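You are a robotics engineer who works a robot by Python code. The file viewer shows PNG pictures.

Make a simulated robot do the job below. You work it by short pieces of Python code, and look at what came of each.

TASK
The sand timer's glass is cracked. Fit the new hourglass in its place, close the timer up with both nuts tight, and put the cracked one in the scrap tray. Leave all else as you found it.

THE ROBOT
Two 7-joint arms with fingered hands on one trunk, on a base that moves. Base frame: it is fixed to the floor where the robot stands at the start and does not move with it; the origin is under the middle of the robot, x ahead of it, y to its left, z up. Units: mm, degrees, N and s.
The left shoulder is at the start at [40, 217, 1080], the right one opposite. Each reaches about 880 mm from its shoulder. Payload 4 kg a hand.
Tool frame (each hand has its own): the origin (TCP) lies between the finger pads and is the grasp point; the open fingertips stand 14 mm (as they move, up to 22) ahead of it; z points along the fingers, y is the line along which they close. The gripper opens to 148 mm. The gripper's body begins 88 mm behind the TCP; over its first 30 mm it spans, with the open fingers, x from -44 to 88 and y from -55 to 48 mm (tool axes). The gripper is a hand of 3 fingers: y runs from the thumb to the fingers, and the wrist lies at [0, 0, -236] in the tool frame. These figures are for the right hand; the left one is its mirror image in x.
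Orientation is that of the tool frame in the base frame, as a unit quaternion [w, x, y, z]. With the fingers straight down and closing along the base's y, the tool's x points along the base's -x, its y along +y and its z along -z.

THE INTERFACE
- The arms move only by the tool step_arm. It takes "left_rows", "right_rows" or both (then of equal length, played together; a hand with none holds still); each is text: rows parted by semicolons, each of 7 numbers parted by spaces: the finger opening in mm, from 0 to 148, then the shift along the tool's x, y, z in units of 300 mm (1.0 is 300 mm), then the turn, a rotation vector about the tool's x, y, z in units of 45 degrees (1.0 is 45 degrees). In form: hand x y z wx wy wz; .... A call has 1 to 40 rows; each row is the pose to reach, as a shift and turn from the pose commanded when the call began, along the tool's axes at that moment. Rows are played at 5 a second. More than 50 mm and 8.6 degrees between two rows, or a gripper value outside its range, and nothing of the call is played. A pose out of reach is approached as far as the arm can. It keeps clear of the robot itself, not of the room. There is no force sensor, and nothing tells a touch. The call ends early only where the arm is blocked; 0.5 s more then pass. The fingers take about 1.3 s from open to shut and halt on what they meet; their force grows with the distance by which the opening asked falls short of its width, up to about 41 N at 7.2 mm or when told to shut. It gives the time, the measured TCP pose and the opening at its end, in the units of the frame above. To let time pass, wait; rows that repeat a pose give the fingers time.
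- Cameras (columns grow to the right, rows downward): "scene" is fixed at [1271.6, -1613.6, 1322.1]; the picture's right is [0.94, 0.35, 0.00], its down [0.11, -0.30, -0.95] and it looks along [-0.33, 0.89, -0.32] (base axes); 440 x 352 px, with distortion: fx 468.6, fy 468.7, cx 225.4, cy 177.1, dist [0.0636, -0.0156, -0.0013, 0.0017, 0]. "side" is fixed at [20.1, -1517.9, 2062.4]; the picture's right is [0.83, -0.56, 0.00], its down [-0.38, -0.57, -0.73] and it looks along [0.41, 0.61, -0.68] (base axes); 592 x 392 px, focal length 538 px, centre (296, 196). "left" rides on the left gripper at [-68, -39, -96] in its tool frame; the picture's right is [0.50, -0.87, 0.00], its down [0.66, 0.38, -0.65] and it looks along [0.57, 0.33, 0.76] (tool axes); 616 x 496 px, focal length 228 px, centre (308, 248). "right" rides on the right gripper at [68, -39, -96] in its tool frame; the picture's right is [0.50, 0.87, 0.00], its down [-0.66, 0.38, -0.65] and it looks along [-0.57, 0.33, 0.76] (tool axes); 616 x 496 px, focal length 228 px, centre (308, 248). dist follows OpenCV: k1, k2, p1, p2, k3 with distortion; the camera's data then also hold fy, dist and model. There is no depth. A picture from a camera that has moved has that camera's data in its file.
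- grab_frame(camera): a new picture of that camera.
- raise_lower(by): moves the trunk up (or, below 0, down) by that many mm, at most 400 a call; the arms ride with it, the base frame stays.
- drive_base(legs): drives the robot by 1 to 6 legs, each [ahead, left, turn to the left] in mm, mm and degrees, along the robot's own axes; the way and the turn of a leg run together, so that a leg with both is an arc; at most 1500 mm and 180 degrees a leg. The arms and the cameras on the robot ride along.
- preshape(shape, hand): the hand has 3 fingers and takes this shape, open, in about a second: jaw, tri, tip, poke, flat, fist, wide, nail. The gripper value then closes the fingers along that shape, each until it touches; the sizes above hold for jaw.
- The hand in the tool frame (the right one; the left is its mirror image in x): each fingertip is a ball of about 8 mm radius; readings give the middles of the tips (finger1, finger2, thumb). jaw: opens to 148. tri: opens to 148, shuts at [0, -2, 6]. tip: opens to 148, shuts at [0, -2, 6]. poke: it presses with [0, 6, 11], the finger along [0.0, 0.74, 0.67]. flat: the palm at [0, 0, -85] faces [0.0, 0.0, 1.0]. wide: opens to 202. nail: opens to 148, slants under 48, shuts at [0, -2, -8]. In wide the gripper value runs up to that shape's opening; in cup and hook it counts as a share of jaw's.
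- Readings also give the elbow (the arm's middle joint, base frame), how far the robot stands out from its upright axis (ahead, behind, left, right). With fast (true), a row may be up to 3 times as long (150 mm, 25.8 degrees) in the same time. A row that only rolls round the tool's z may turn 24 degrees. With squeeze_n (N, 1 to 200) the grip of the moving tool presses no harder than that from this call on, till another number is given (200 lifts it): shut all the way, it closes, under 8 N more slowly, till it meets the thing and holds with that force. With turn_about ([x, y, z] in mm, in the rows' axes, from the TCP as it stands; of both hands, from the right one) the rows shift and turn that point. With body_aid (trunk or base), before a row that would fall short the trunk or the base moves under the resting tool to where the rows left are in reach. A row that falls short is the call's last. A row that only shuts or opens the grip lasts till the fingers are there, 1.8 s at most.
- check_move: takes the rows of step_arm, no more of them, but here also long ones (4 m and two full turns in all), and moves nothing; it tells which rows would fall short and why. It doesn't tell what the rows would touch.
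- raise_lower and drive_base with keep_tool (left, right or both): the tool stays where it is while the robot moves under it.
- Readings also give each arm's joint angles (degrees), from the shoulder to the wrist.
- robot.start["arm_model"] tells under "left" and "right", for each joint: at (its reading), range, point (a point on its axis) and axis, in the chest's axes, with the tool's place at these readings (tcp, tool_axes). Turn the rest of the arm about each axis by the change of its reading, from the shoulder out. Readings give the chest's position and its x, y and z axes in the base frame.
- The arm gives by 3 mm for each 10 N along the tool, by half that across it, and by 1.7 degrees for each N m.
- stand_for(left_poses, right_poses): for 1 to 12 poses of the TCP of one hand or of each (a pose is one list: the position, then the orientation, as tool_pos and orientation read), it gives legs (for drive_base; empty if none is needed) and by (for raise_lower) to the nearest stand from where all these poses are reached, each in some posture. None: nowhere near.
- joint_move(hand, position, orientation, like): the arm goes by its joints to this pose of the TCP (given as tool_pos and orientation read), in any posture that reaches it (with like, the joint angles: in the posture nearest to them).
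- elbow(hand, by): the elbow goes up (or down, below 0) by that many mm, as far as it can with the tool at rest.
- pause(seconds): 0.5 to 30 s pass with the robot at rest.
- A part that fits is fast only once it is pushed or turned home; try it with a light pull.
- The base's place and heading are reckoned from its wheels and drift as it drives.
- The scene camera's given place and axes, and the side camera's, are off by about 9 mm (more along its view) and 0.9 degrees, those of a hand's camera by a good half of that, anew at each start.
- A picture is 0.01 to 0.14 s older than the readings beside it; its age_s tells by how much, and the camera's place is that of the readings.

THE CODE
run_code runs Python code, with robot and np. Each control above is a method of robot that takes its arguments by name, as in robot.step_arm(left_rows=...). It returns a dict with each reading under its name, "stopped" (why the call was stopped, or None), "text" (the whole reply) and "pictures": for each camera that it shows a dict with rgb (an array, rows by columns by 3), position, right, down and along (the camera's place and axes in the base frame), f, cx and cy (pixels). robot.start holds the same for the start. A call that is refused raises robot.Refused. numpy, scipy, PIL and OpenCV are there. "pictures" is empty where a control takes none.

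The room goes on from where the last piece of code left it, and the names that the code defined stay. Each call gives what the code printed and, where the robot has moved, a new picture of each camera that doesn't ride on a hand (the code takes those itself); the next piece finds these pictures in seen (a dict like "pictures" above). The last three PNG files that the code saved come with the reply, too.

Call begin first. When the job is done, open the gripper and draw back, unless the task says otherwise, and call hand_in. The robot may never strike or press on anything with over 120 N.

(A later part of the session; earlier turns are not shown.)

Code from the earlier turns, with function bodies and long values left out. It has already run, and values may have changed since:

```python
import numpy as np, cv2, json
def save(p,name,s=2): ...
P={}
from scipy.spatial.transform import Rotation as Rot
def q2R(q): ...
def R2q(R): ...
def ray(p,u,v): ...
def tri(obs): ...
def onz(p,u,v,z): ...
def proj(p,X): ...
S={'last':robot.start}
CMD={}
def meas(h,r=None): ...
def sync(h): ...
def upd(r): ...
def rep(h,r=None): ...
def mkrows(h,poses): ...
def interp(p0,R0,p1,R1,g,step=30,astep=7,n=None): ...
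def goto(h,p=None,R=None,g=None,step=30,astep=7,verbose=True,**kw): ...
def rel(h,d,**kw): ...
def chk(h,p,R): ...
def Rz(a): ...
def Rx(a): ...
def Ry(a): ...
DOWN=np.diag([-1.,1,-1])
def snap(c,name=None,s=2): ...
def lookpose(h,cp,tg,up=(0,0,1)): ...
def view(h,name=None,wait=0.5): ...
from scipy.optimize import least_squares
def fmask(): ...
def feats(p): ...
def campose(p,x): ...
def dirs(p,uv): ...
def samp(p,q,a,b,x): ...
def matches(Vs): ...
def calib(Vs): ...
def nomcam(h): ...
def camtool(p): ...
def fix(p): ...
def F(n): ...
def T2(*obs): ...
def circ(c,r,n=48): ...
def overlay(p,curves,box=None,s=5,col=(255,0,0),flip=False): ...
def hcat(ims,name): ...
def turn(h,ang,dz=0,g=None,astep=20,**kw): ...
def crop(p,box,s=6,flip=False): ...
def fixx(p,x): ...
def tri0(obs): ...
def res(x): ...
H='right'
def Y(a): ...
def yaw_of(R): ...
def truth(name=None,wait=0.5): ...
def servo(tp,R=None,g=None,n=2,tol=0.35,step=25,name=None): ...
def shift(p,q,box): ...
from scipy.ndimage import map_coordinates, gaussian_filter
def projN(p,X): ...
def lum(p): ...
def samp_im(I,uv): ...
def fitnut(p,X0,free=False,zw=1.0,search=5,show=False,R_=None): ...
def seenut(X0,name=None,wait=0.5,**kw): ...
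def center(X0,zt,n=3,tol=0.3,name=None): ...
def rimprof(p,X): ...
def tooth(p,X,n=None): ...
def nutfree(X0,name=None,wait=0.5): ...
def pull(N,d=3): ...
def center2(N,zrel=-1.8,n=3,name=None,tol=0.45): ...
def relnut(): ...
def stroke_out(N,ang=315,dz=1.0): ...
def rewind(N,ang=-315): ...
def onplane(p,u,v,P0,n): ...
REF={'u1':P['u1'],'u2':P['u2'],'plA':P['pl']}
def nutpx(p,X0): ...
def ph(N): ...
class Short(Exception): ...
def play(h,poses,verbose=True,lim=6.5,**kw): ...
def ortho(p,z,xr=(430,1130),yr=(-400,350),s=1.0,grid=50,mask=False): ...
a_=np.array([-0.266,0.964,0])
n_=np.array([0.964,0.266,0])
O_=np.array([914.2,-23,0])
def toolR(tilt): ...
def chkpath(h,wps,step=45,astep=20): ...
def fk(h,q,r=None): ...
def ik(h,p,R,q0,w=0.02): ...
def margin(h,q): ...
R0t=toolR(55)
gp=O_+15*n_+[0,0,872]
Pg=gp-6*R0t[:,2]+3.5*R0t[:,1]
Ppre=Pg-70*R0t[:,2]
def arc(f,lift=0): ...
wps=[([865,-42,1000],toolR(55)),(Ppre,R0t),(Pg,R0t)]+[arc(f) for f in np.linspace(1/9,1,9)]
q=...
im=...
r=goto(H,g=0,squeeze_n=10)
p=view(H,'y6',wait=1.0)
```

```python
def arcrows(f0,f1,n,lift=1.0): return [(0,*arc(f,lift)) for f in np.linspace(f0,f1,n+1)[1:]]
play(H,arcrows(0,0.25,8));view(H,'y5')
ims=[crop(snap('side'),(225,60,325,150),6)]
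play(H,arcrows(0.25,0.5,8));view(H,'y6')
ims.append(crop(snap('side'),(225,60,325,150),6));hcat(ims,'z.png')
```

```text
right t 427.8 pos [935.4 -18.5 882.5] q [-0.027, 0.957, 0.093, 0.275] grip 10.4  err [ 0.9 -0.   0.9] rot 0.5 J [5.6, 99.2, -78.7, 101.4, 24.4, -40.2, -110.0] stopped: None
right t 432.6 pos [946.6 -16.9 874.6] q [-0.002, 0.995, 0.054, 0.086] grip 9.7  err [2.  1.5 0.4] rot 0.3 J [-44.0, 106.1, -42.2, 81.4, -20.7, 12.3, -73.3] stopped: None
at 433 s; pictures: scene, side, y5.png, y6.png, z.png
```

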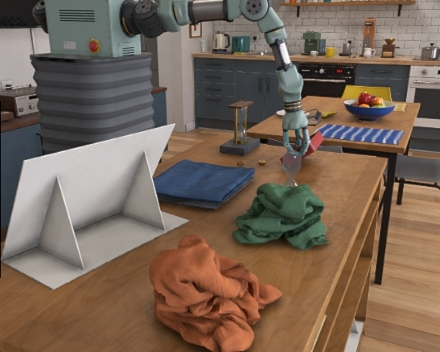

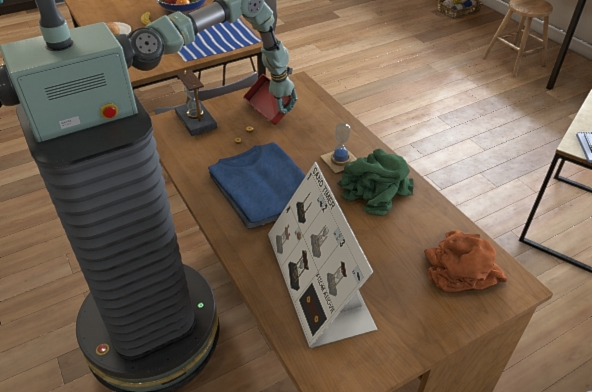

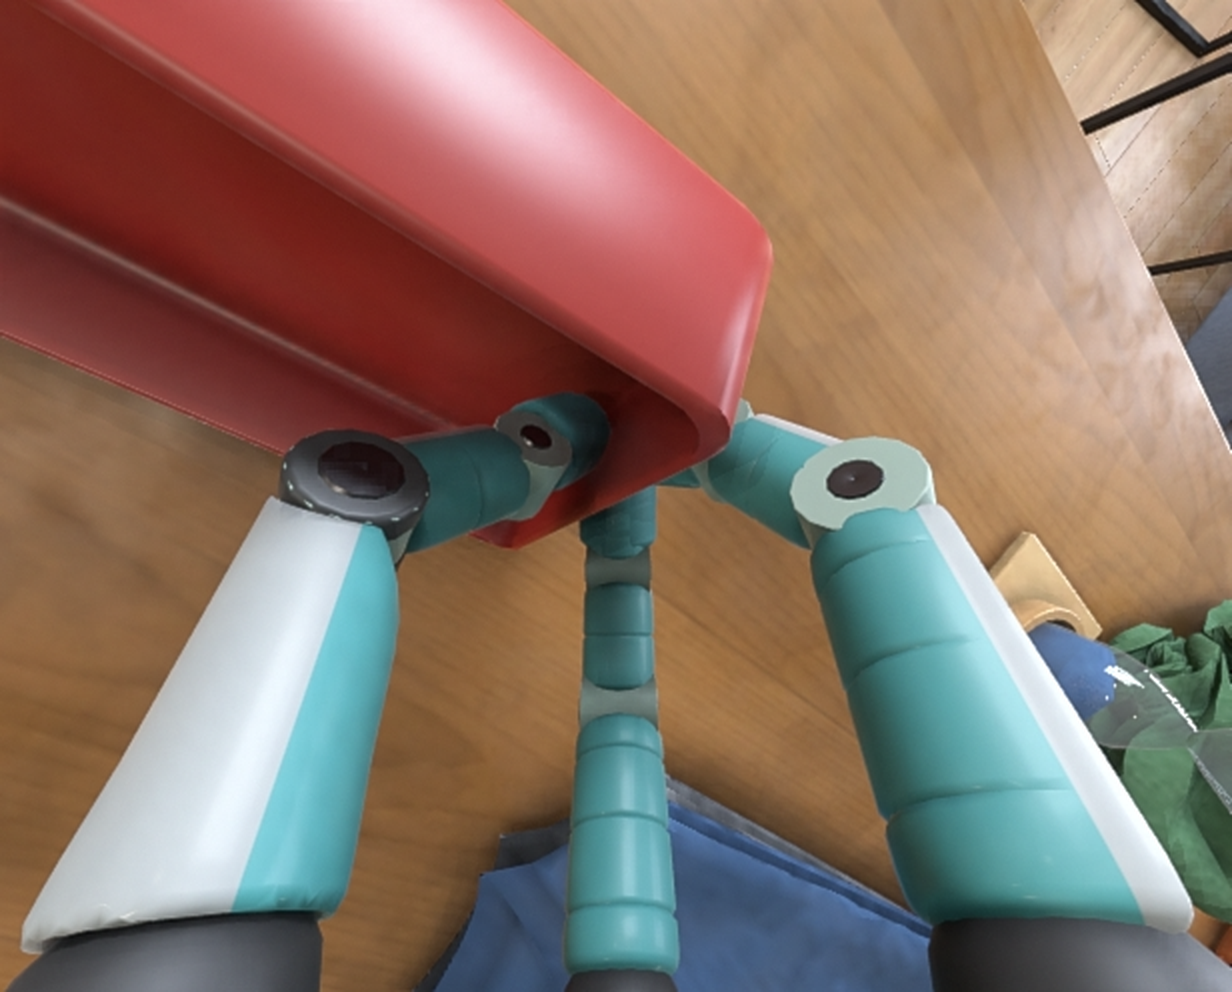

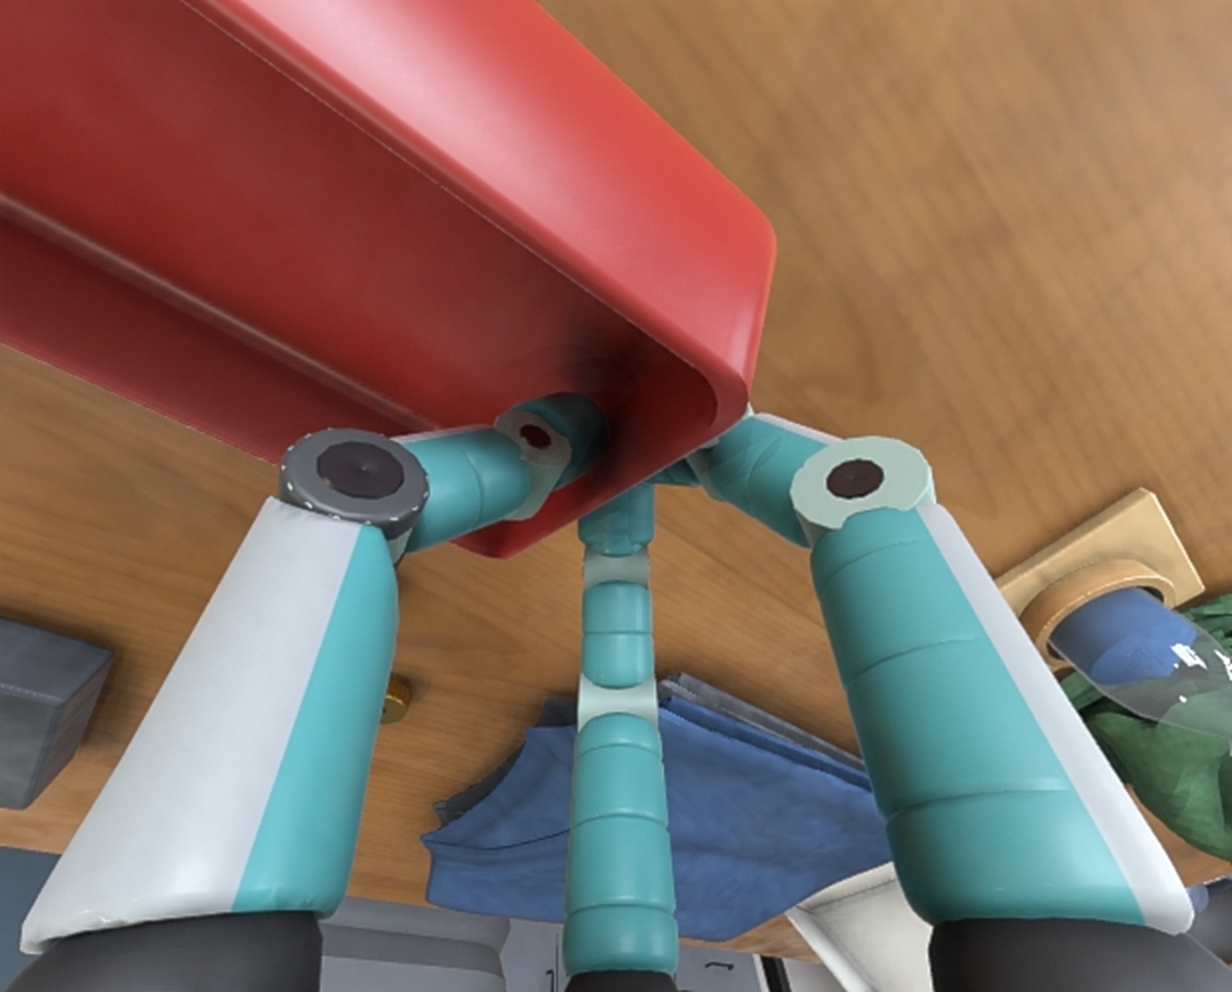

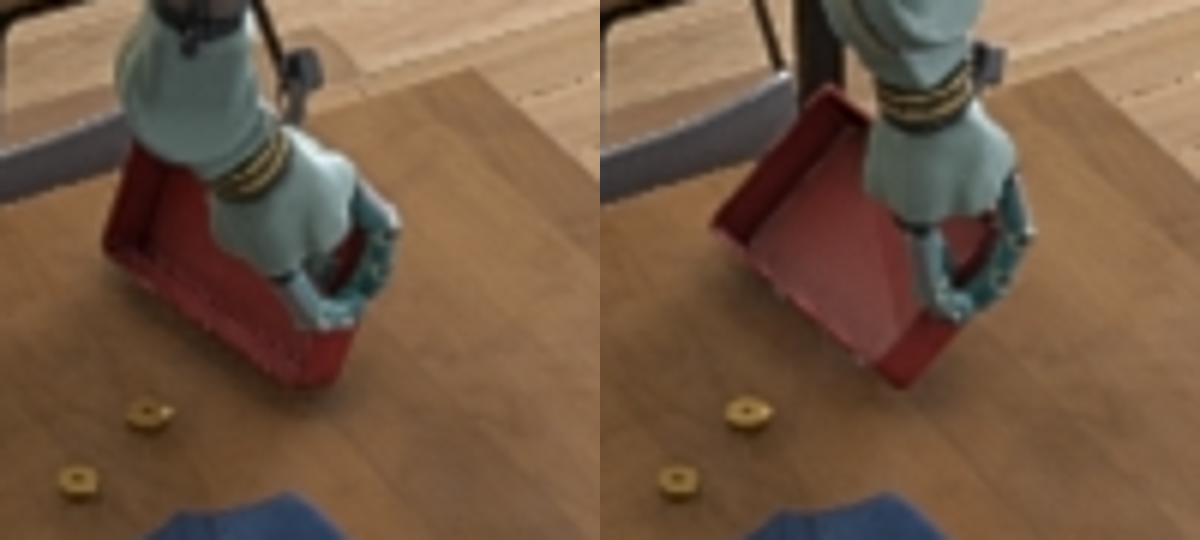

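```python
play(H,arcrows(0.5,0.8,10));view(H,'y5')
ims=[crop(snap('side'),(225,60,325,150),6)]
play(H,arcrows(0.8,1.0,10,lift=0.5));view(H,'y6')
ims.append(crop(snap('side'),(225,60,325,150),6));hcat(ims,'z.png')
```

```text
right t 435.6 pos [950.9 -23.7 851.3] q [0.001, 0.999, 0.009, -0.047] grip 10.5  err [2.2 1.2 0.6] rot 0.6 J [-41.6, 85.7, -13.5, 55.4, -65.0, 57.7, -73.0] stopped: None
right t 439.3 pos [944.5 -30.9 829.1] q [0.001, 0.999, -0.025, -0.047] grip 10.6  err [1.8 1.1 0.6] rot 0.5 J [-39.0, 81.6, -11.8, 55.0, -71.8, 58.2, -67.7] stopped: None
at 440 s; pictures: scene, side, y5.png, y6.png, z.png
```

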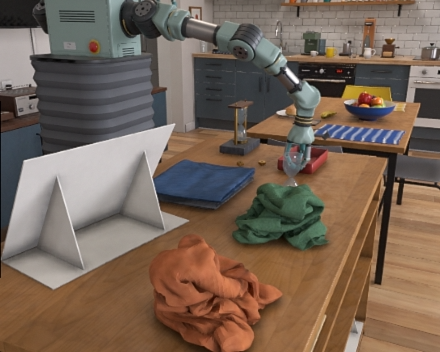

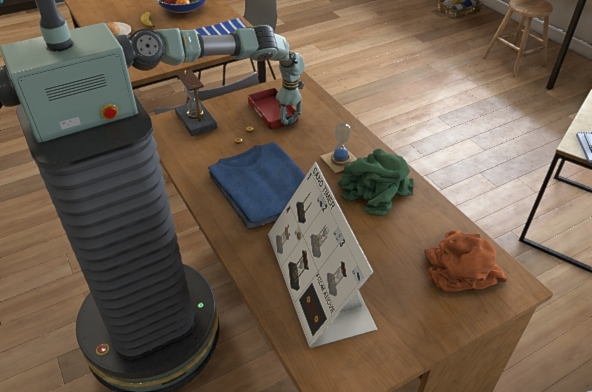

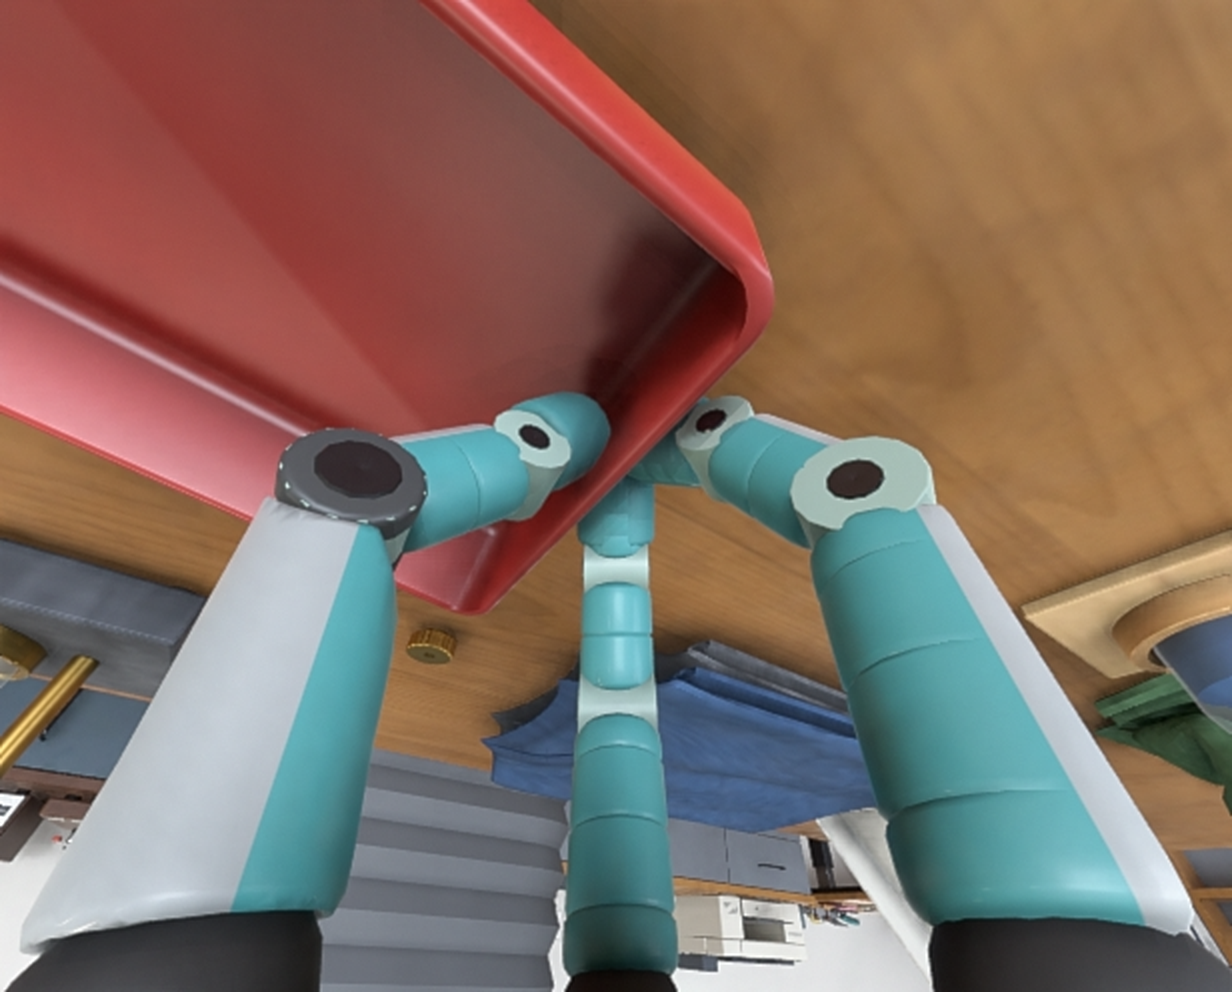

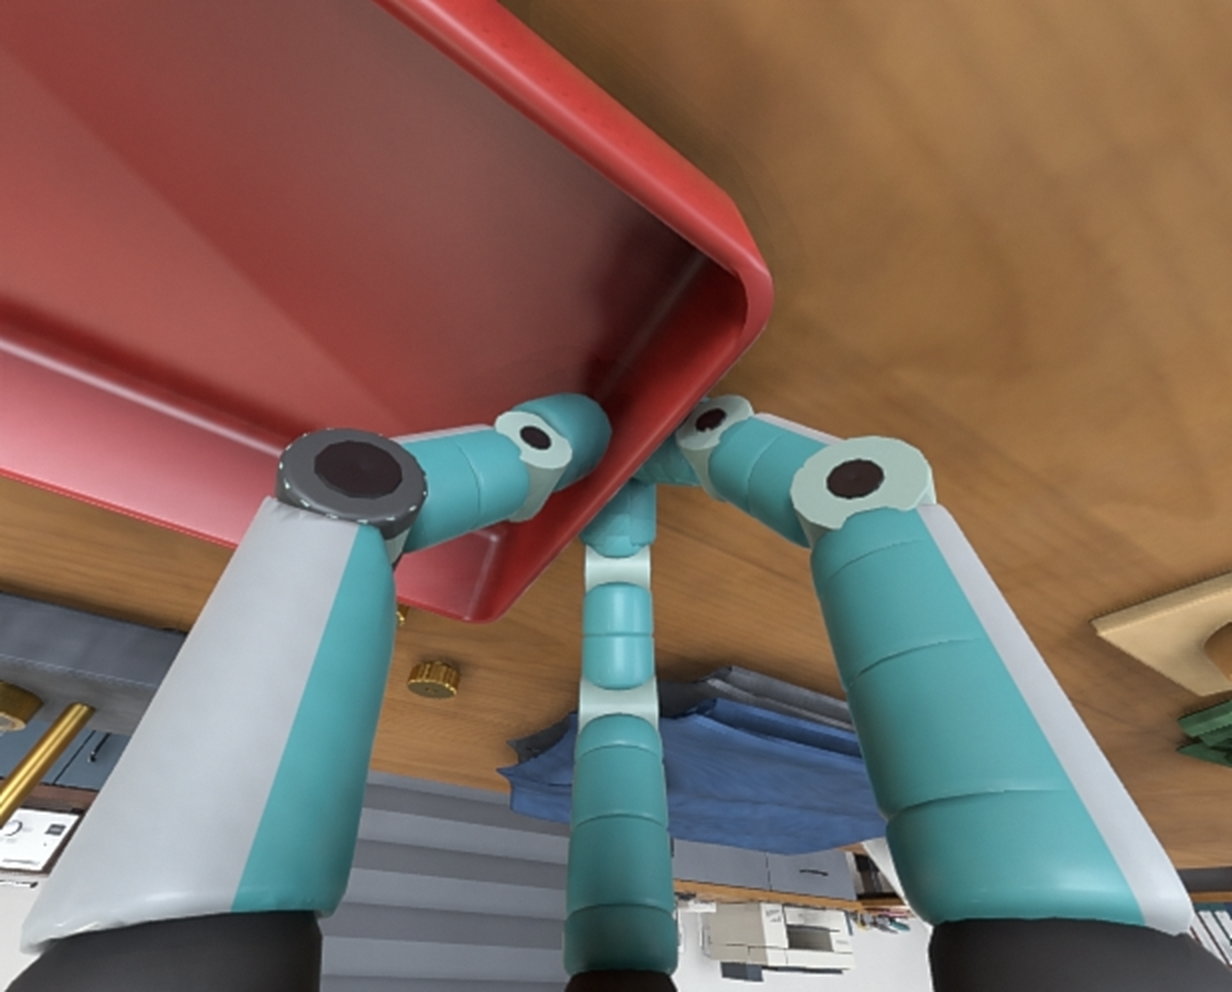

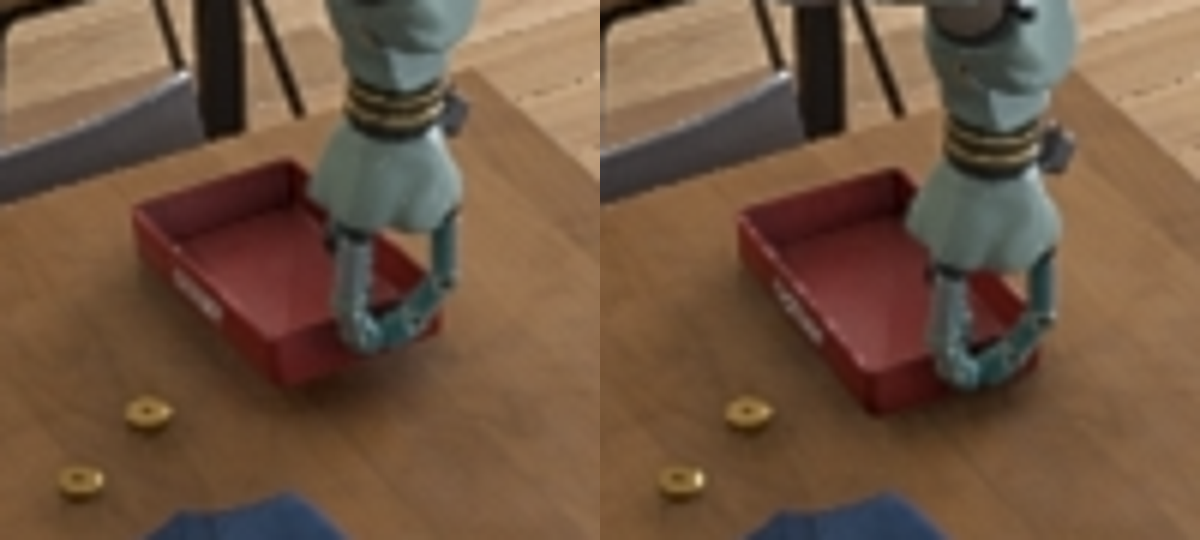

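```python
rel(H,[0,0,-1.5],verbose=False)
goto(H,g=40,verbose=False)
rel(H,[0,0,60],step=10)
goto(H,[900,0,1060],Y(177),step=30,g=148)
turn(H,-90)
p=view(H,'y7')
hcat([ortho(F('b0'),838,xr=(780,1080),yr=(-100,280),s=1.7),ortho(F('y7'),838,xr=(780,1080),yr=(-100,280),s=1.7)],'ov.png')
```

```text
right t 443.6 pos [942.8 -30.1 888.1] q [0.0, 0.999, -0.025, -0.046] grip 41.1  err [0.1 1.9 1.1] rot 0.4 J [-43.3, 101.2, -40.0, 64.7, -20.1, 45.3, -85.9] stopped: None
right t 446.4 pos [ 902.1    2.6 1060.7] q [0.001, 1.0, -0.025, -0.005] grip 146.5  err [2.1 2.6 0.7] rot 0.6 J [-21.5, 130.5, -65.3, 92.9, -6.4, 40.2, -87.7] stopped: None
right t 448.1 pos [ 902.3    2.2 1060.8] q [-0.002, -0.689, 0.725, 0.0] grip 146.5  err [2.3 2.2 0.8] rot 0.2 J [-42.2, 136.6, -69.6, 93.2, 29.3, 49.3, -30.0] stopped: None
at 449 s; pictures: scene, side, y7.png, ov.png
```

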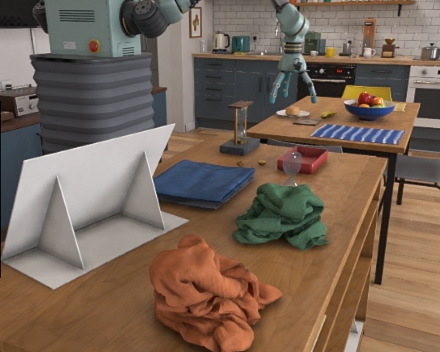

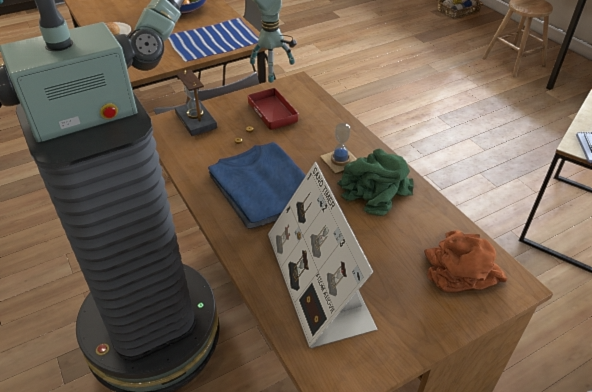

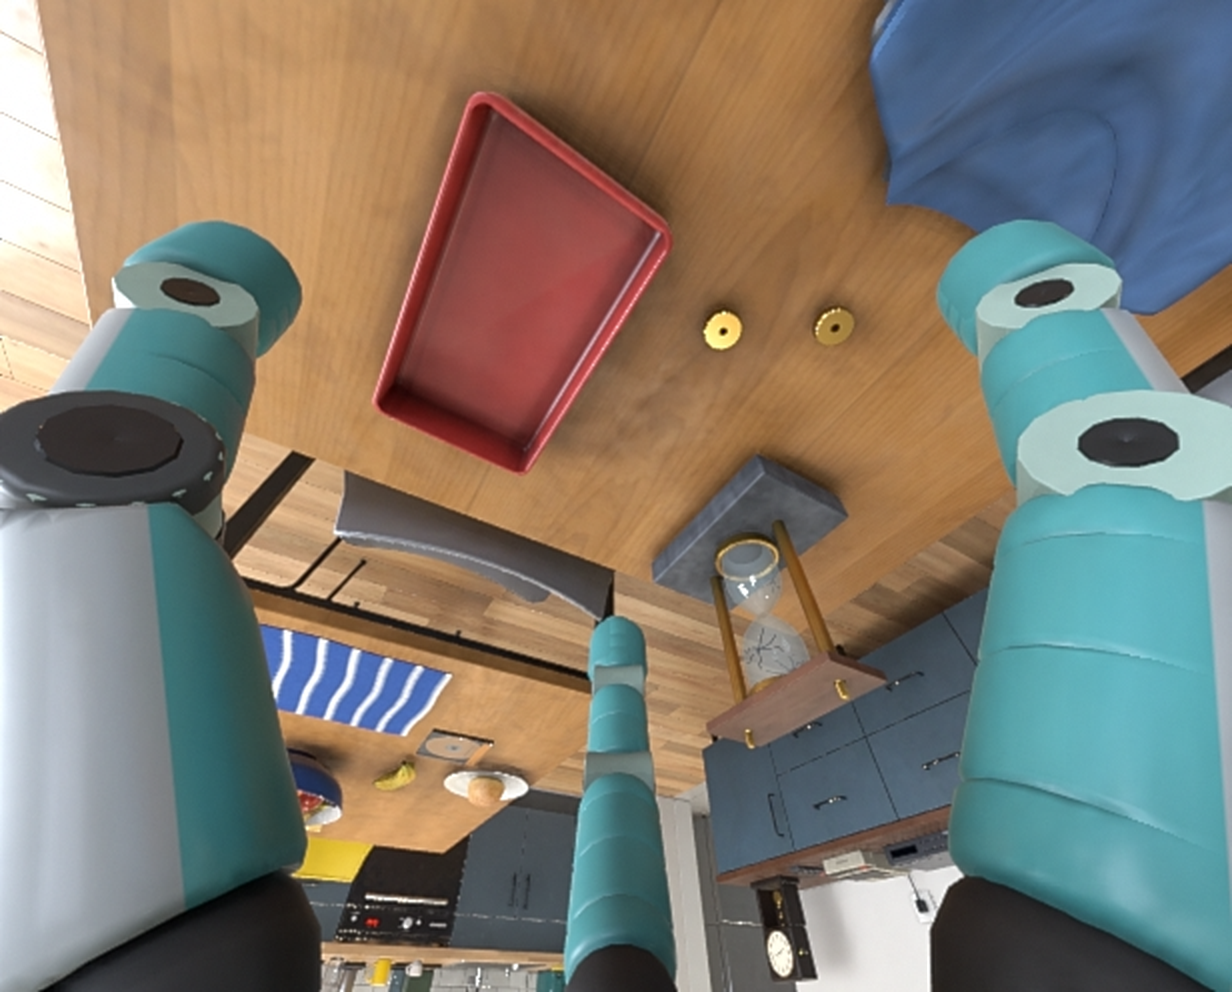

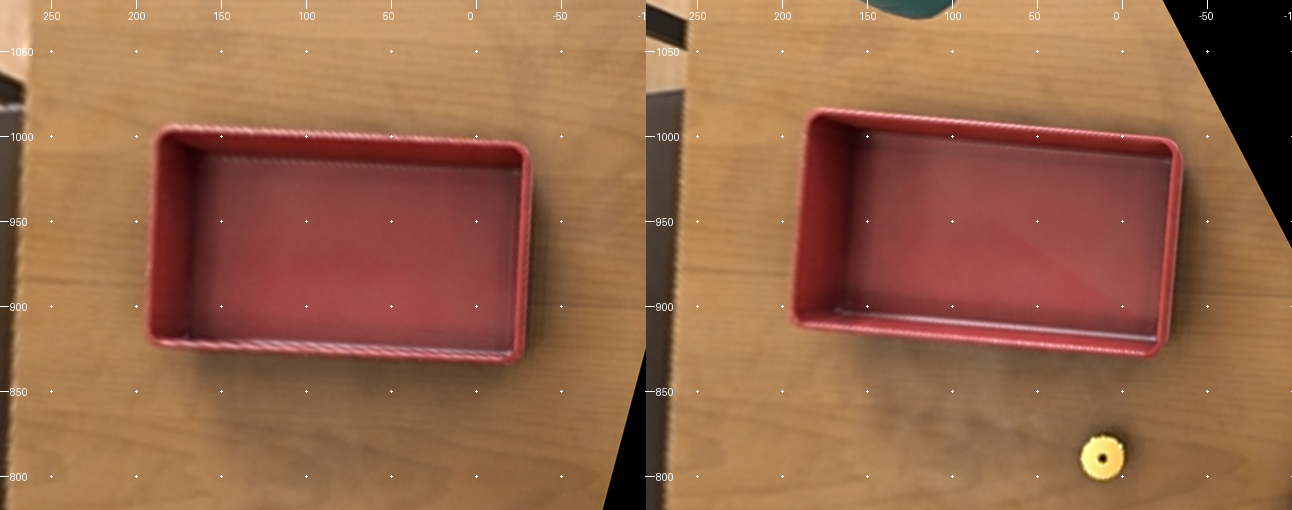

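```python
r=upd(robot.raise_lower(by=-60,keep_tool='right'));sync(H);sync('left');rep(H)
CP=np.array([653.6,192.0,987.]);PY=86.65
Rp=Y(PY)
TCPp=CP+12.3*Rp[:,1]+[0,0,6]
print(TCPp); chkpath(H,[(TCPp+[0,0,60],Rp),(TCPp,Rp),(TCPp+[0,0,60],Rp),([785,178,1050],Rp),([785,178,815],Rp)])
```

```text
right t 450.3 pos [ 901.9    1.6 1062. ] q [-0.005, -0.689, 0.725, 0.0] grip 146.5  err [0. 0. 0.] rot 0.0 J [-38.4, 141.8, -75.7, 92.7, 23.9, 57.8, -30.5] stopped: None
[641.32101821 192.71875324 993.        ]
22 every row is in reach
right fingertips at the last pose, as now bent (base frame): [[741.0, 111.0, 808.0], [749.0, 252.0, 809.0], [868.0, 174.0, 809.0]]
at 450 s; pictures: scene, side
```

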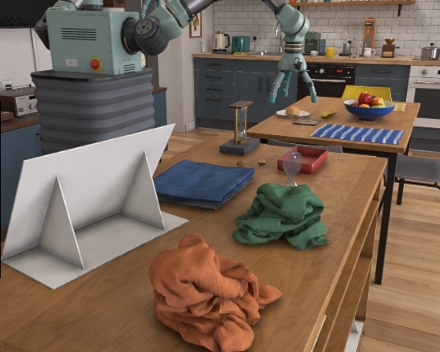

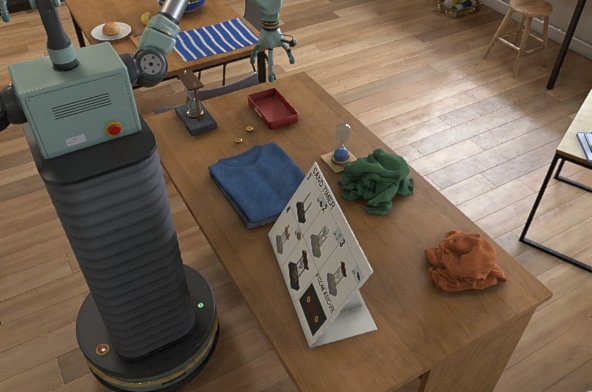

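```python
goto(H,TCPp+[0,0,65],Rp,g=106);print(S['last'][H+'_elbow'])
p=servo(TCPp+[0,0,30],Rp,n=1,tol=0.8,step=12,name='g1')
def line(a,b,n=30): return [np.array(a,float)+(np.array(b,float)-a)*t for t in np.linspace(0,1,n)]
def platecurves(C,yaw,z,L=66.6,W=28.8):
    u=Rz(yaw)@[1,0,0];v=Rz(yaw)@[0,1,0];c=np.array([C[0],C[1],z])
    k=[c+L*u+W*v,c+L*u-W*v,c-L*u-W*v,c-L*u+W*v]
    return [line(k[i],k[(i+1)%4]) for i in range(4)]+[circ(c+48.7*u,4,16),circ(c-48.7*u,4,16)]
u_=Rz(PY)@[1,0,0]
overlay(fix(p),platecurves(CP,PY,991)+[circ([*(CP+s*48.7*u_)[:2],1002.4],2.3,12) for s in (1,-1)],s=4,col=(0,255,0)).save('ov.png')
```

```text
right t 453.1 pos [ 641.4  194.  1057.3] q [0.002, -0.686, 0.727, -0.001] grip 105.6  err [ 0.1  1.3 -0.7] rot 0.3 J [-23.2, 147.1, -17.4, 122.2, -53.5, 35.8, 90.4] stopped: None
[637.3, 24.1, 1525.1]
servo err [ 0.91 -2.19  0.58] [ 0.04 -0.11  0.16] J [-27.5, 143.2, -15.6, 122.9, -63.3, 32.6, 100.4] it 1
at 456 s; pictures: scene, side, g1.png, ov.png
```

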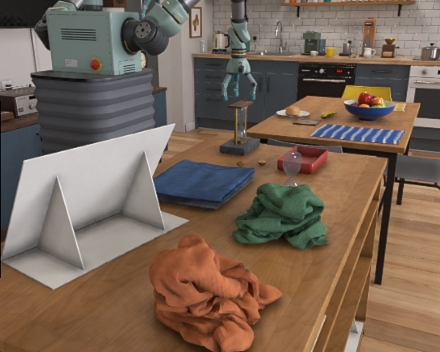

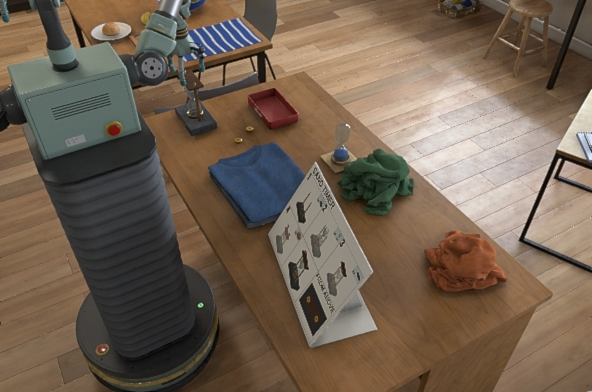

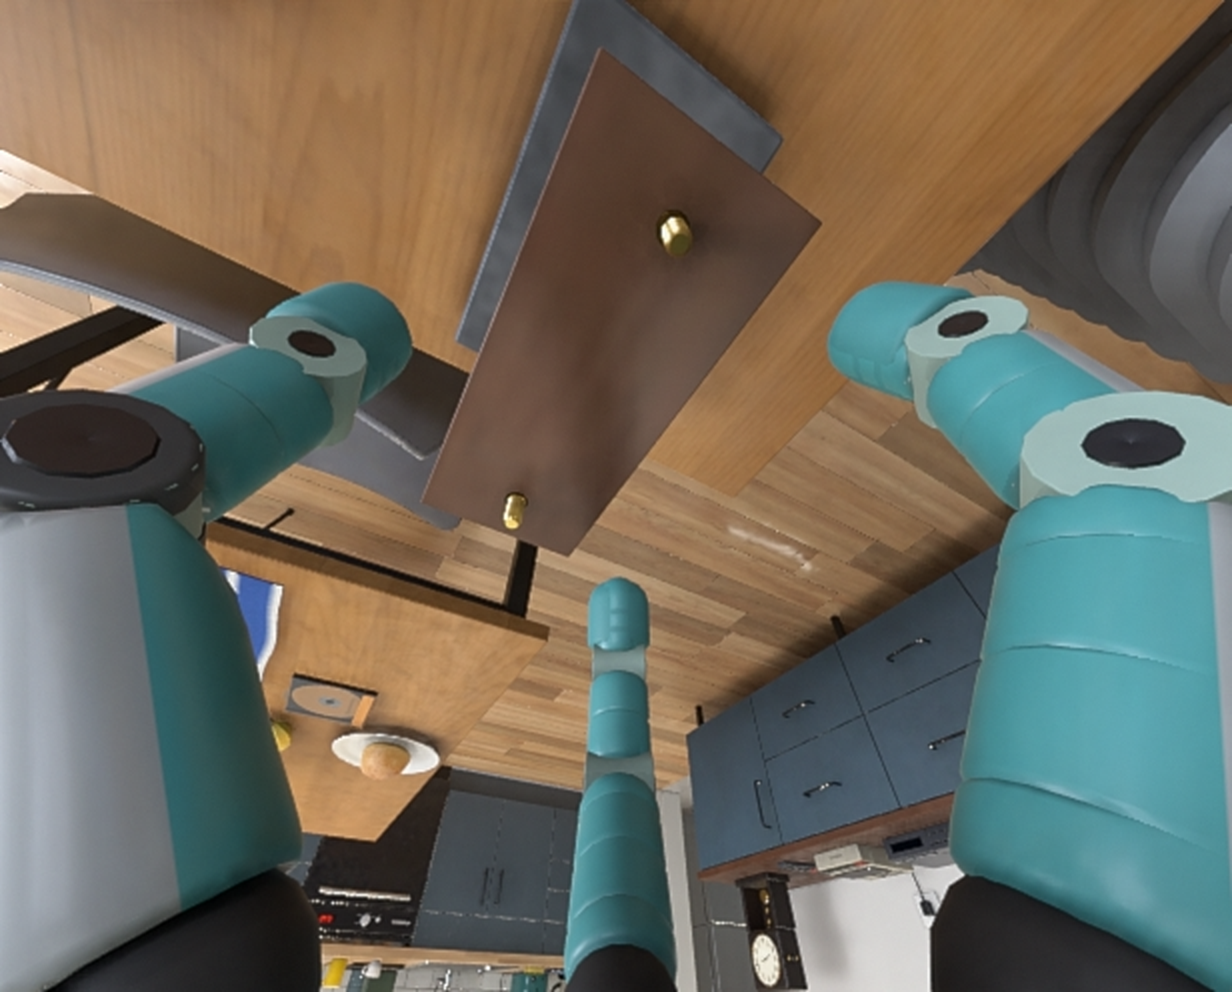

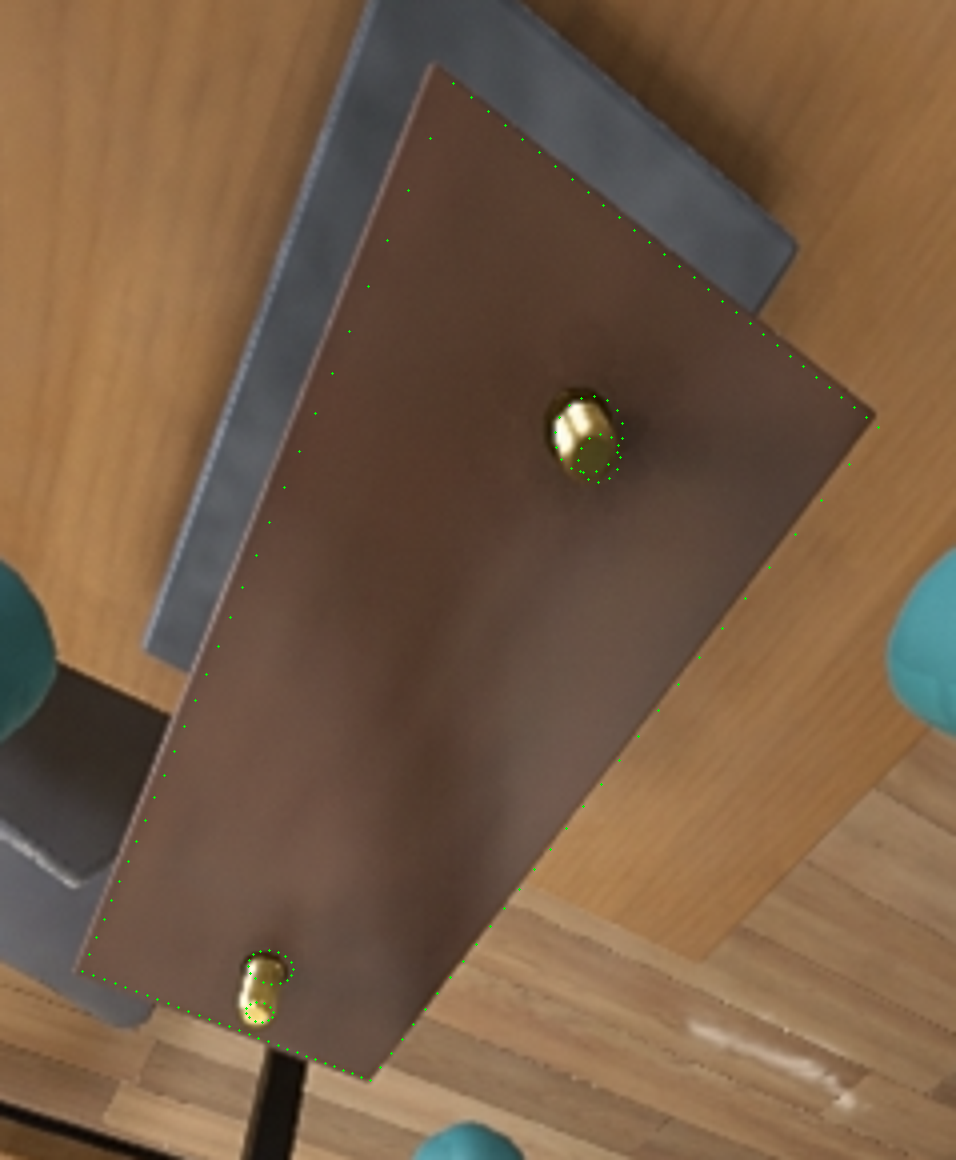

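```python
def teal(p):
    a=p['rgb'].astype(int);m=((a[...,1]-a[...,0]>18)&(a[...,2]-a[...,0]>15)&(a[...,1]>=a[...,2]-14)).astype(np.uint8)
    return cv2.dilate(cv2.morphologyEx(m,cv2.MORPH_OPEN,np.ones((3,3))),np.ones((9,9)))>0
def edgefit(p,model,x0,prior,rng=(6,3,2),thr=6):
    """model(x)->(pts Nx3, tangents Nx3); prior: sigma per parameter"""
    q=fix(p);I=[gaussian_filter(p['rgb'][...,c].astype(float),0.6) for c in range(3)];T=teal(p);x=np.array(x0,float);x0=x.copy()
    for R_ in rng:
        W,D=model(x);uv=projN(q,W);tg=projN(q,W+0.1*D)-uv;tg/=np.linalg.norm(tg,axis=1)[:,None];nn=np.c_[-tg[:,1],tg[:,0]]
        ds=np.arange(-R_-1,R_+1.01,0.25);pts=uv[:,None,:]+nn[:,None,:]*ds[None,:,None]
        pr=np.stack([np.mean([samp_im(c,pts+k*tg[:,None,:]) for k in (-1,0,1)],0) for c in I],-1)
        g=np.linalg.norm(pr[:,8:]-pr[:,:-8],axis=2);dd=ds[4:-4];j=g.argmax(1);w=g.max(1)
        gg=np.clip(g-0.7*w[:,None],0,None)*(np.abs(dd[None,:]-dd[j][:,None])<1.6);off=(gg*dd).sum(1)/(gg.sum(1)+1e-9)
        ins=(uv[:,0]>4)&(uv[:,0]<612)&(uv[:,1]>4)&(uv[:,1]<492)
        ok=ins&(w>thr)&(j>0)&(j<len(dd)-1)&~T[np.clip(uv[:,1].astype(int),0,495),np.clip(uv[:,0].astype(int),0,615)]
        e=uv+nn*off[:,None]
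        f=lambda x:np.r_[((projN(q,model(x)[0])-e)*nn).sum(1)[ok]/0.3,(x-x0)/np.array(prior)]
        s=least_squares(f,x,loss='cauchy',f_scale=1.0);x=s.x
    return x,round(float(np.median(np.abs(s.fun[:ok.sum()]))*0.3),2),int(ok.sum())
def rectmodel(x,n=(40,20)):
    # x: cx cy cz yaw rx ry L W   (top face)
    R=Rz(x[3])@Rx(x[4])@Ry(x[5]);L,W=x[6],x[7];Pm=[];D=[]
    for s in (1,-1):
        for t in np.linspace(-.95,.95,n[0]): Pm.append([L*t,s*W,0]);D.append([1,0,0])
        for t in np.linspace(-.9,.9,n[1]): Pm.append([s*L,W*t,0]);D.append([0,1,0])
    return np.array(Pm)@R.T+x[:3],np.array(D,float)@R.T
for n in ['g1','t1','t2','t3','t4','t5']:
    x,md,k=edgefit(P[n],rectmodel,[*CP[:2],991,PY,0,0,66.6,28.8],[9,9,1e-3,9,1e-3,1e-3,9,9]);print(n,x.round(2),md,k)
```

```text
g1 [654.5  192.15 991.    87.2   -0.     0.    67.5   29.29] 0.1 119
t1 [652.73 192.42 991.    86.67  -0.     0.    67.57  29.04] 0.07 107
t2 [653.74 192.58 991.    86.7    0.     0.    66.67  28.92] 0.08 108
t3 [653.54 192.69 991.    86.66  -0.    -0.    67.16  29.23] 0.13 109
t4 [653.2  191.91 991.    86.7   -0.    -0.    66.8   29.05] 0.08 107
t5 [652.35 192.57 991.    86.66  -0.     0.    66.95  29.88] 0.11 109
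at 456 s; pictures: none, as the robot has not moved
```

```python
PL,PW=67.0,29.1
def seeplate(x0,name=None,tilt=1e-3,zs=3,wait=0.5,p=None):
    p=p or view(H,name,wait);t,R=camtool(p)
    x,md,k=edgefit(p,rectmodel,[*x0,0,0,PL,PW][:8] if len(x0)==4 else [*x0[:6],PL,PW],[9,9,zs,9,tilt,tilt,1e-3,1e-3])
    c=R.T@(x[:3]-t);Rr=R.T@(Rz(x[3])@Rx(x[4])@Ry(x[5]))@DOWN
    print('plate',x[:6].round(2),md,k,'| in tool',c.round(2),Rot.from_matrix(Rr).as_rotvec(degrees=True).round(2),'| tcp',t.round(1),p['tool'][0],'grip',S['last'][H+'_grip_width'])
    return p,x,t,R
p,x,t,R=seeplate([654.5,192.1,991,87],p=P['g1'])
Rp=Y(87.0)
goal=lambda x,R:x[:3]+12.3*R[:,1]+[0,0,1.5]
goto(H,CMD[H][0]+goal(x,R)-t+[0,0,6],Rp,step=6,verbose=False)
p,x,t,R=seeplate(x[:4])
goto(H,CMD[H][0]+goal(x,R)-t,step=3,verbose=False)
p,x,t,R=seeplate(x[:4],'g2');print(goal(x,R)-t)
```

```text
plate [654.63 191.68 991.85  87.19  -0.     0.  ] 0.1 119 | in tool [ -1.82 -12.26  31.75] [-0.11  0.04 -0.38] | tcp [ 642.2  190.5 1023.6] [ 642.9  191.  1024.7] grip 105.6
plate [654.7  191.56 991.51  87.07  -0.     0.  ] 0.08 117 | in tool [  0.44 -12.11   7.11] [-0.04  0.04 -0.36] | tcp [642.6 192.7 998.6] [ 643.8  192.3 1000.5] grip 105.6
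plate [654.67 192.5  991.15  87.25  -0.    -0.  ] 0.1 115 | in tool [ -0.04 -12.54   1.63] [-0.15  0.13 -0.38] | tcp [642.1 193.1 992.8] [642.5 195.  994.2] grip 105.6
[ 0.24706774  0.03278935 -0.13390909]
at 459 s; pictures: scene, side, g2.png
```

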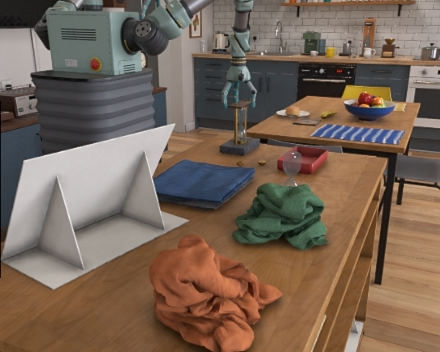

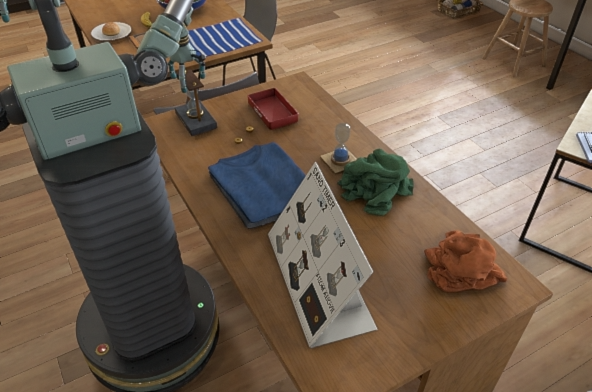

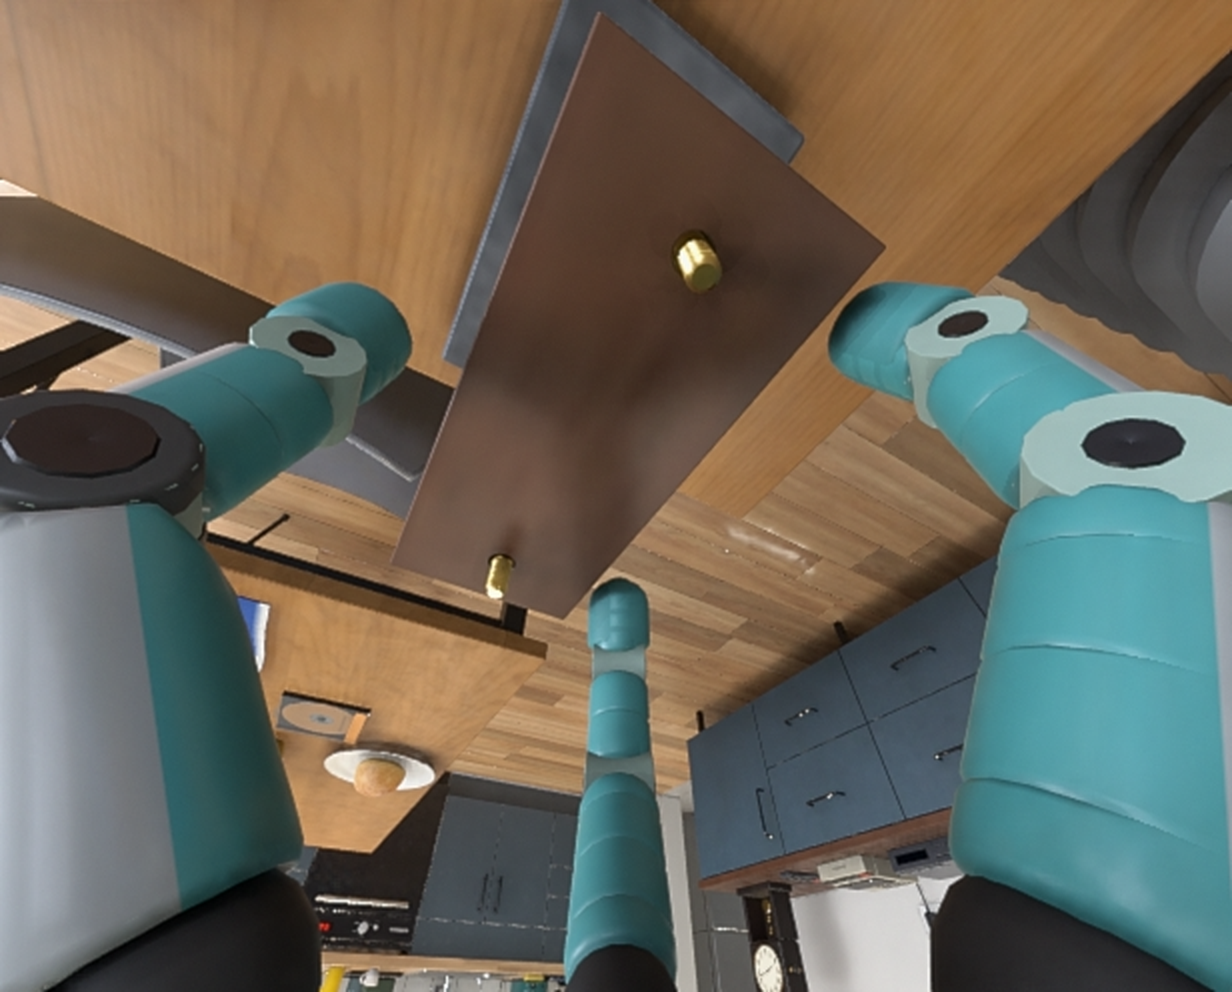

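```python
r=goto(H,g=0,squeeze_n=10);upd(robot.pause(seconds=0.7))
p,x,t,R=seeplate(x[:4],'g3',tilt=3);print(S['last'][H+'_fingertips']);REF['pl0']=p
rel(H,[0,0,4],step=1.5,verbose=False)
p,x,t,R=seeplate(x+[0,0,4,0,0,0,0,0],'g4',tilt=3);print(S['last'][H+'_fingertips']);REF['pl4']=p
```

```text
right t 461.0 pos [642.1 194.9 994.1] q [0.001, -0.687, 0.726, 0.001] grip 77.4  err [0.9 0.8 1. ] rot 0.2 J [-31.3, 135.6, -9.8, 122.4, -79.5, 37.2, 112.0] stopped: None
plate [ 6.5492e+02  1.9198e+02  9.9257e+02  8.6990e+01  0.0000e+00 -2.0000e-02] 0.09 92 | in tool [ -0.4  -13.33   1.16] [-0.02  0.1  -0.34] | tcp [641.6 192.4 993.7] [641.4 193.4 993.6] grip 69.7
[[26.7, 20.8, 5.3], [-31.4, 20.5, 4.5], [0.2, -48.7, 5.7]]
plate [ 6.5468e+02  1.9274e+02  9.9613e+02  8.7000e+01 -2.4000e-01 -4.0000e-02] 0.07 94 | in tool [ -0.78 -14.02   1.6 ] [ 0.29  0.05 -0.24] | tcp [640.6 192.8 997.7] [641.9 193.2 997.6] grip 67.0
[[25.5, 19.0, 5.0], [-30.4, 19.6, 5.5], [0.2, -48.7, 5.7]]
at 464 s; pictures: scene, side, g3.png, g4.png
```

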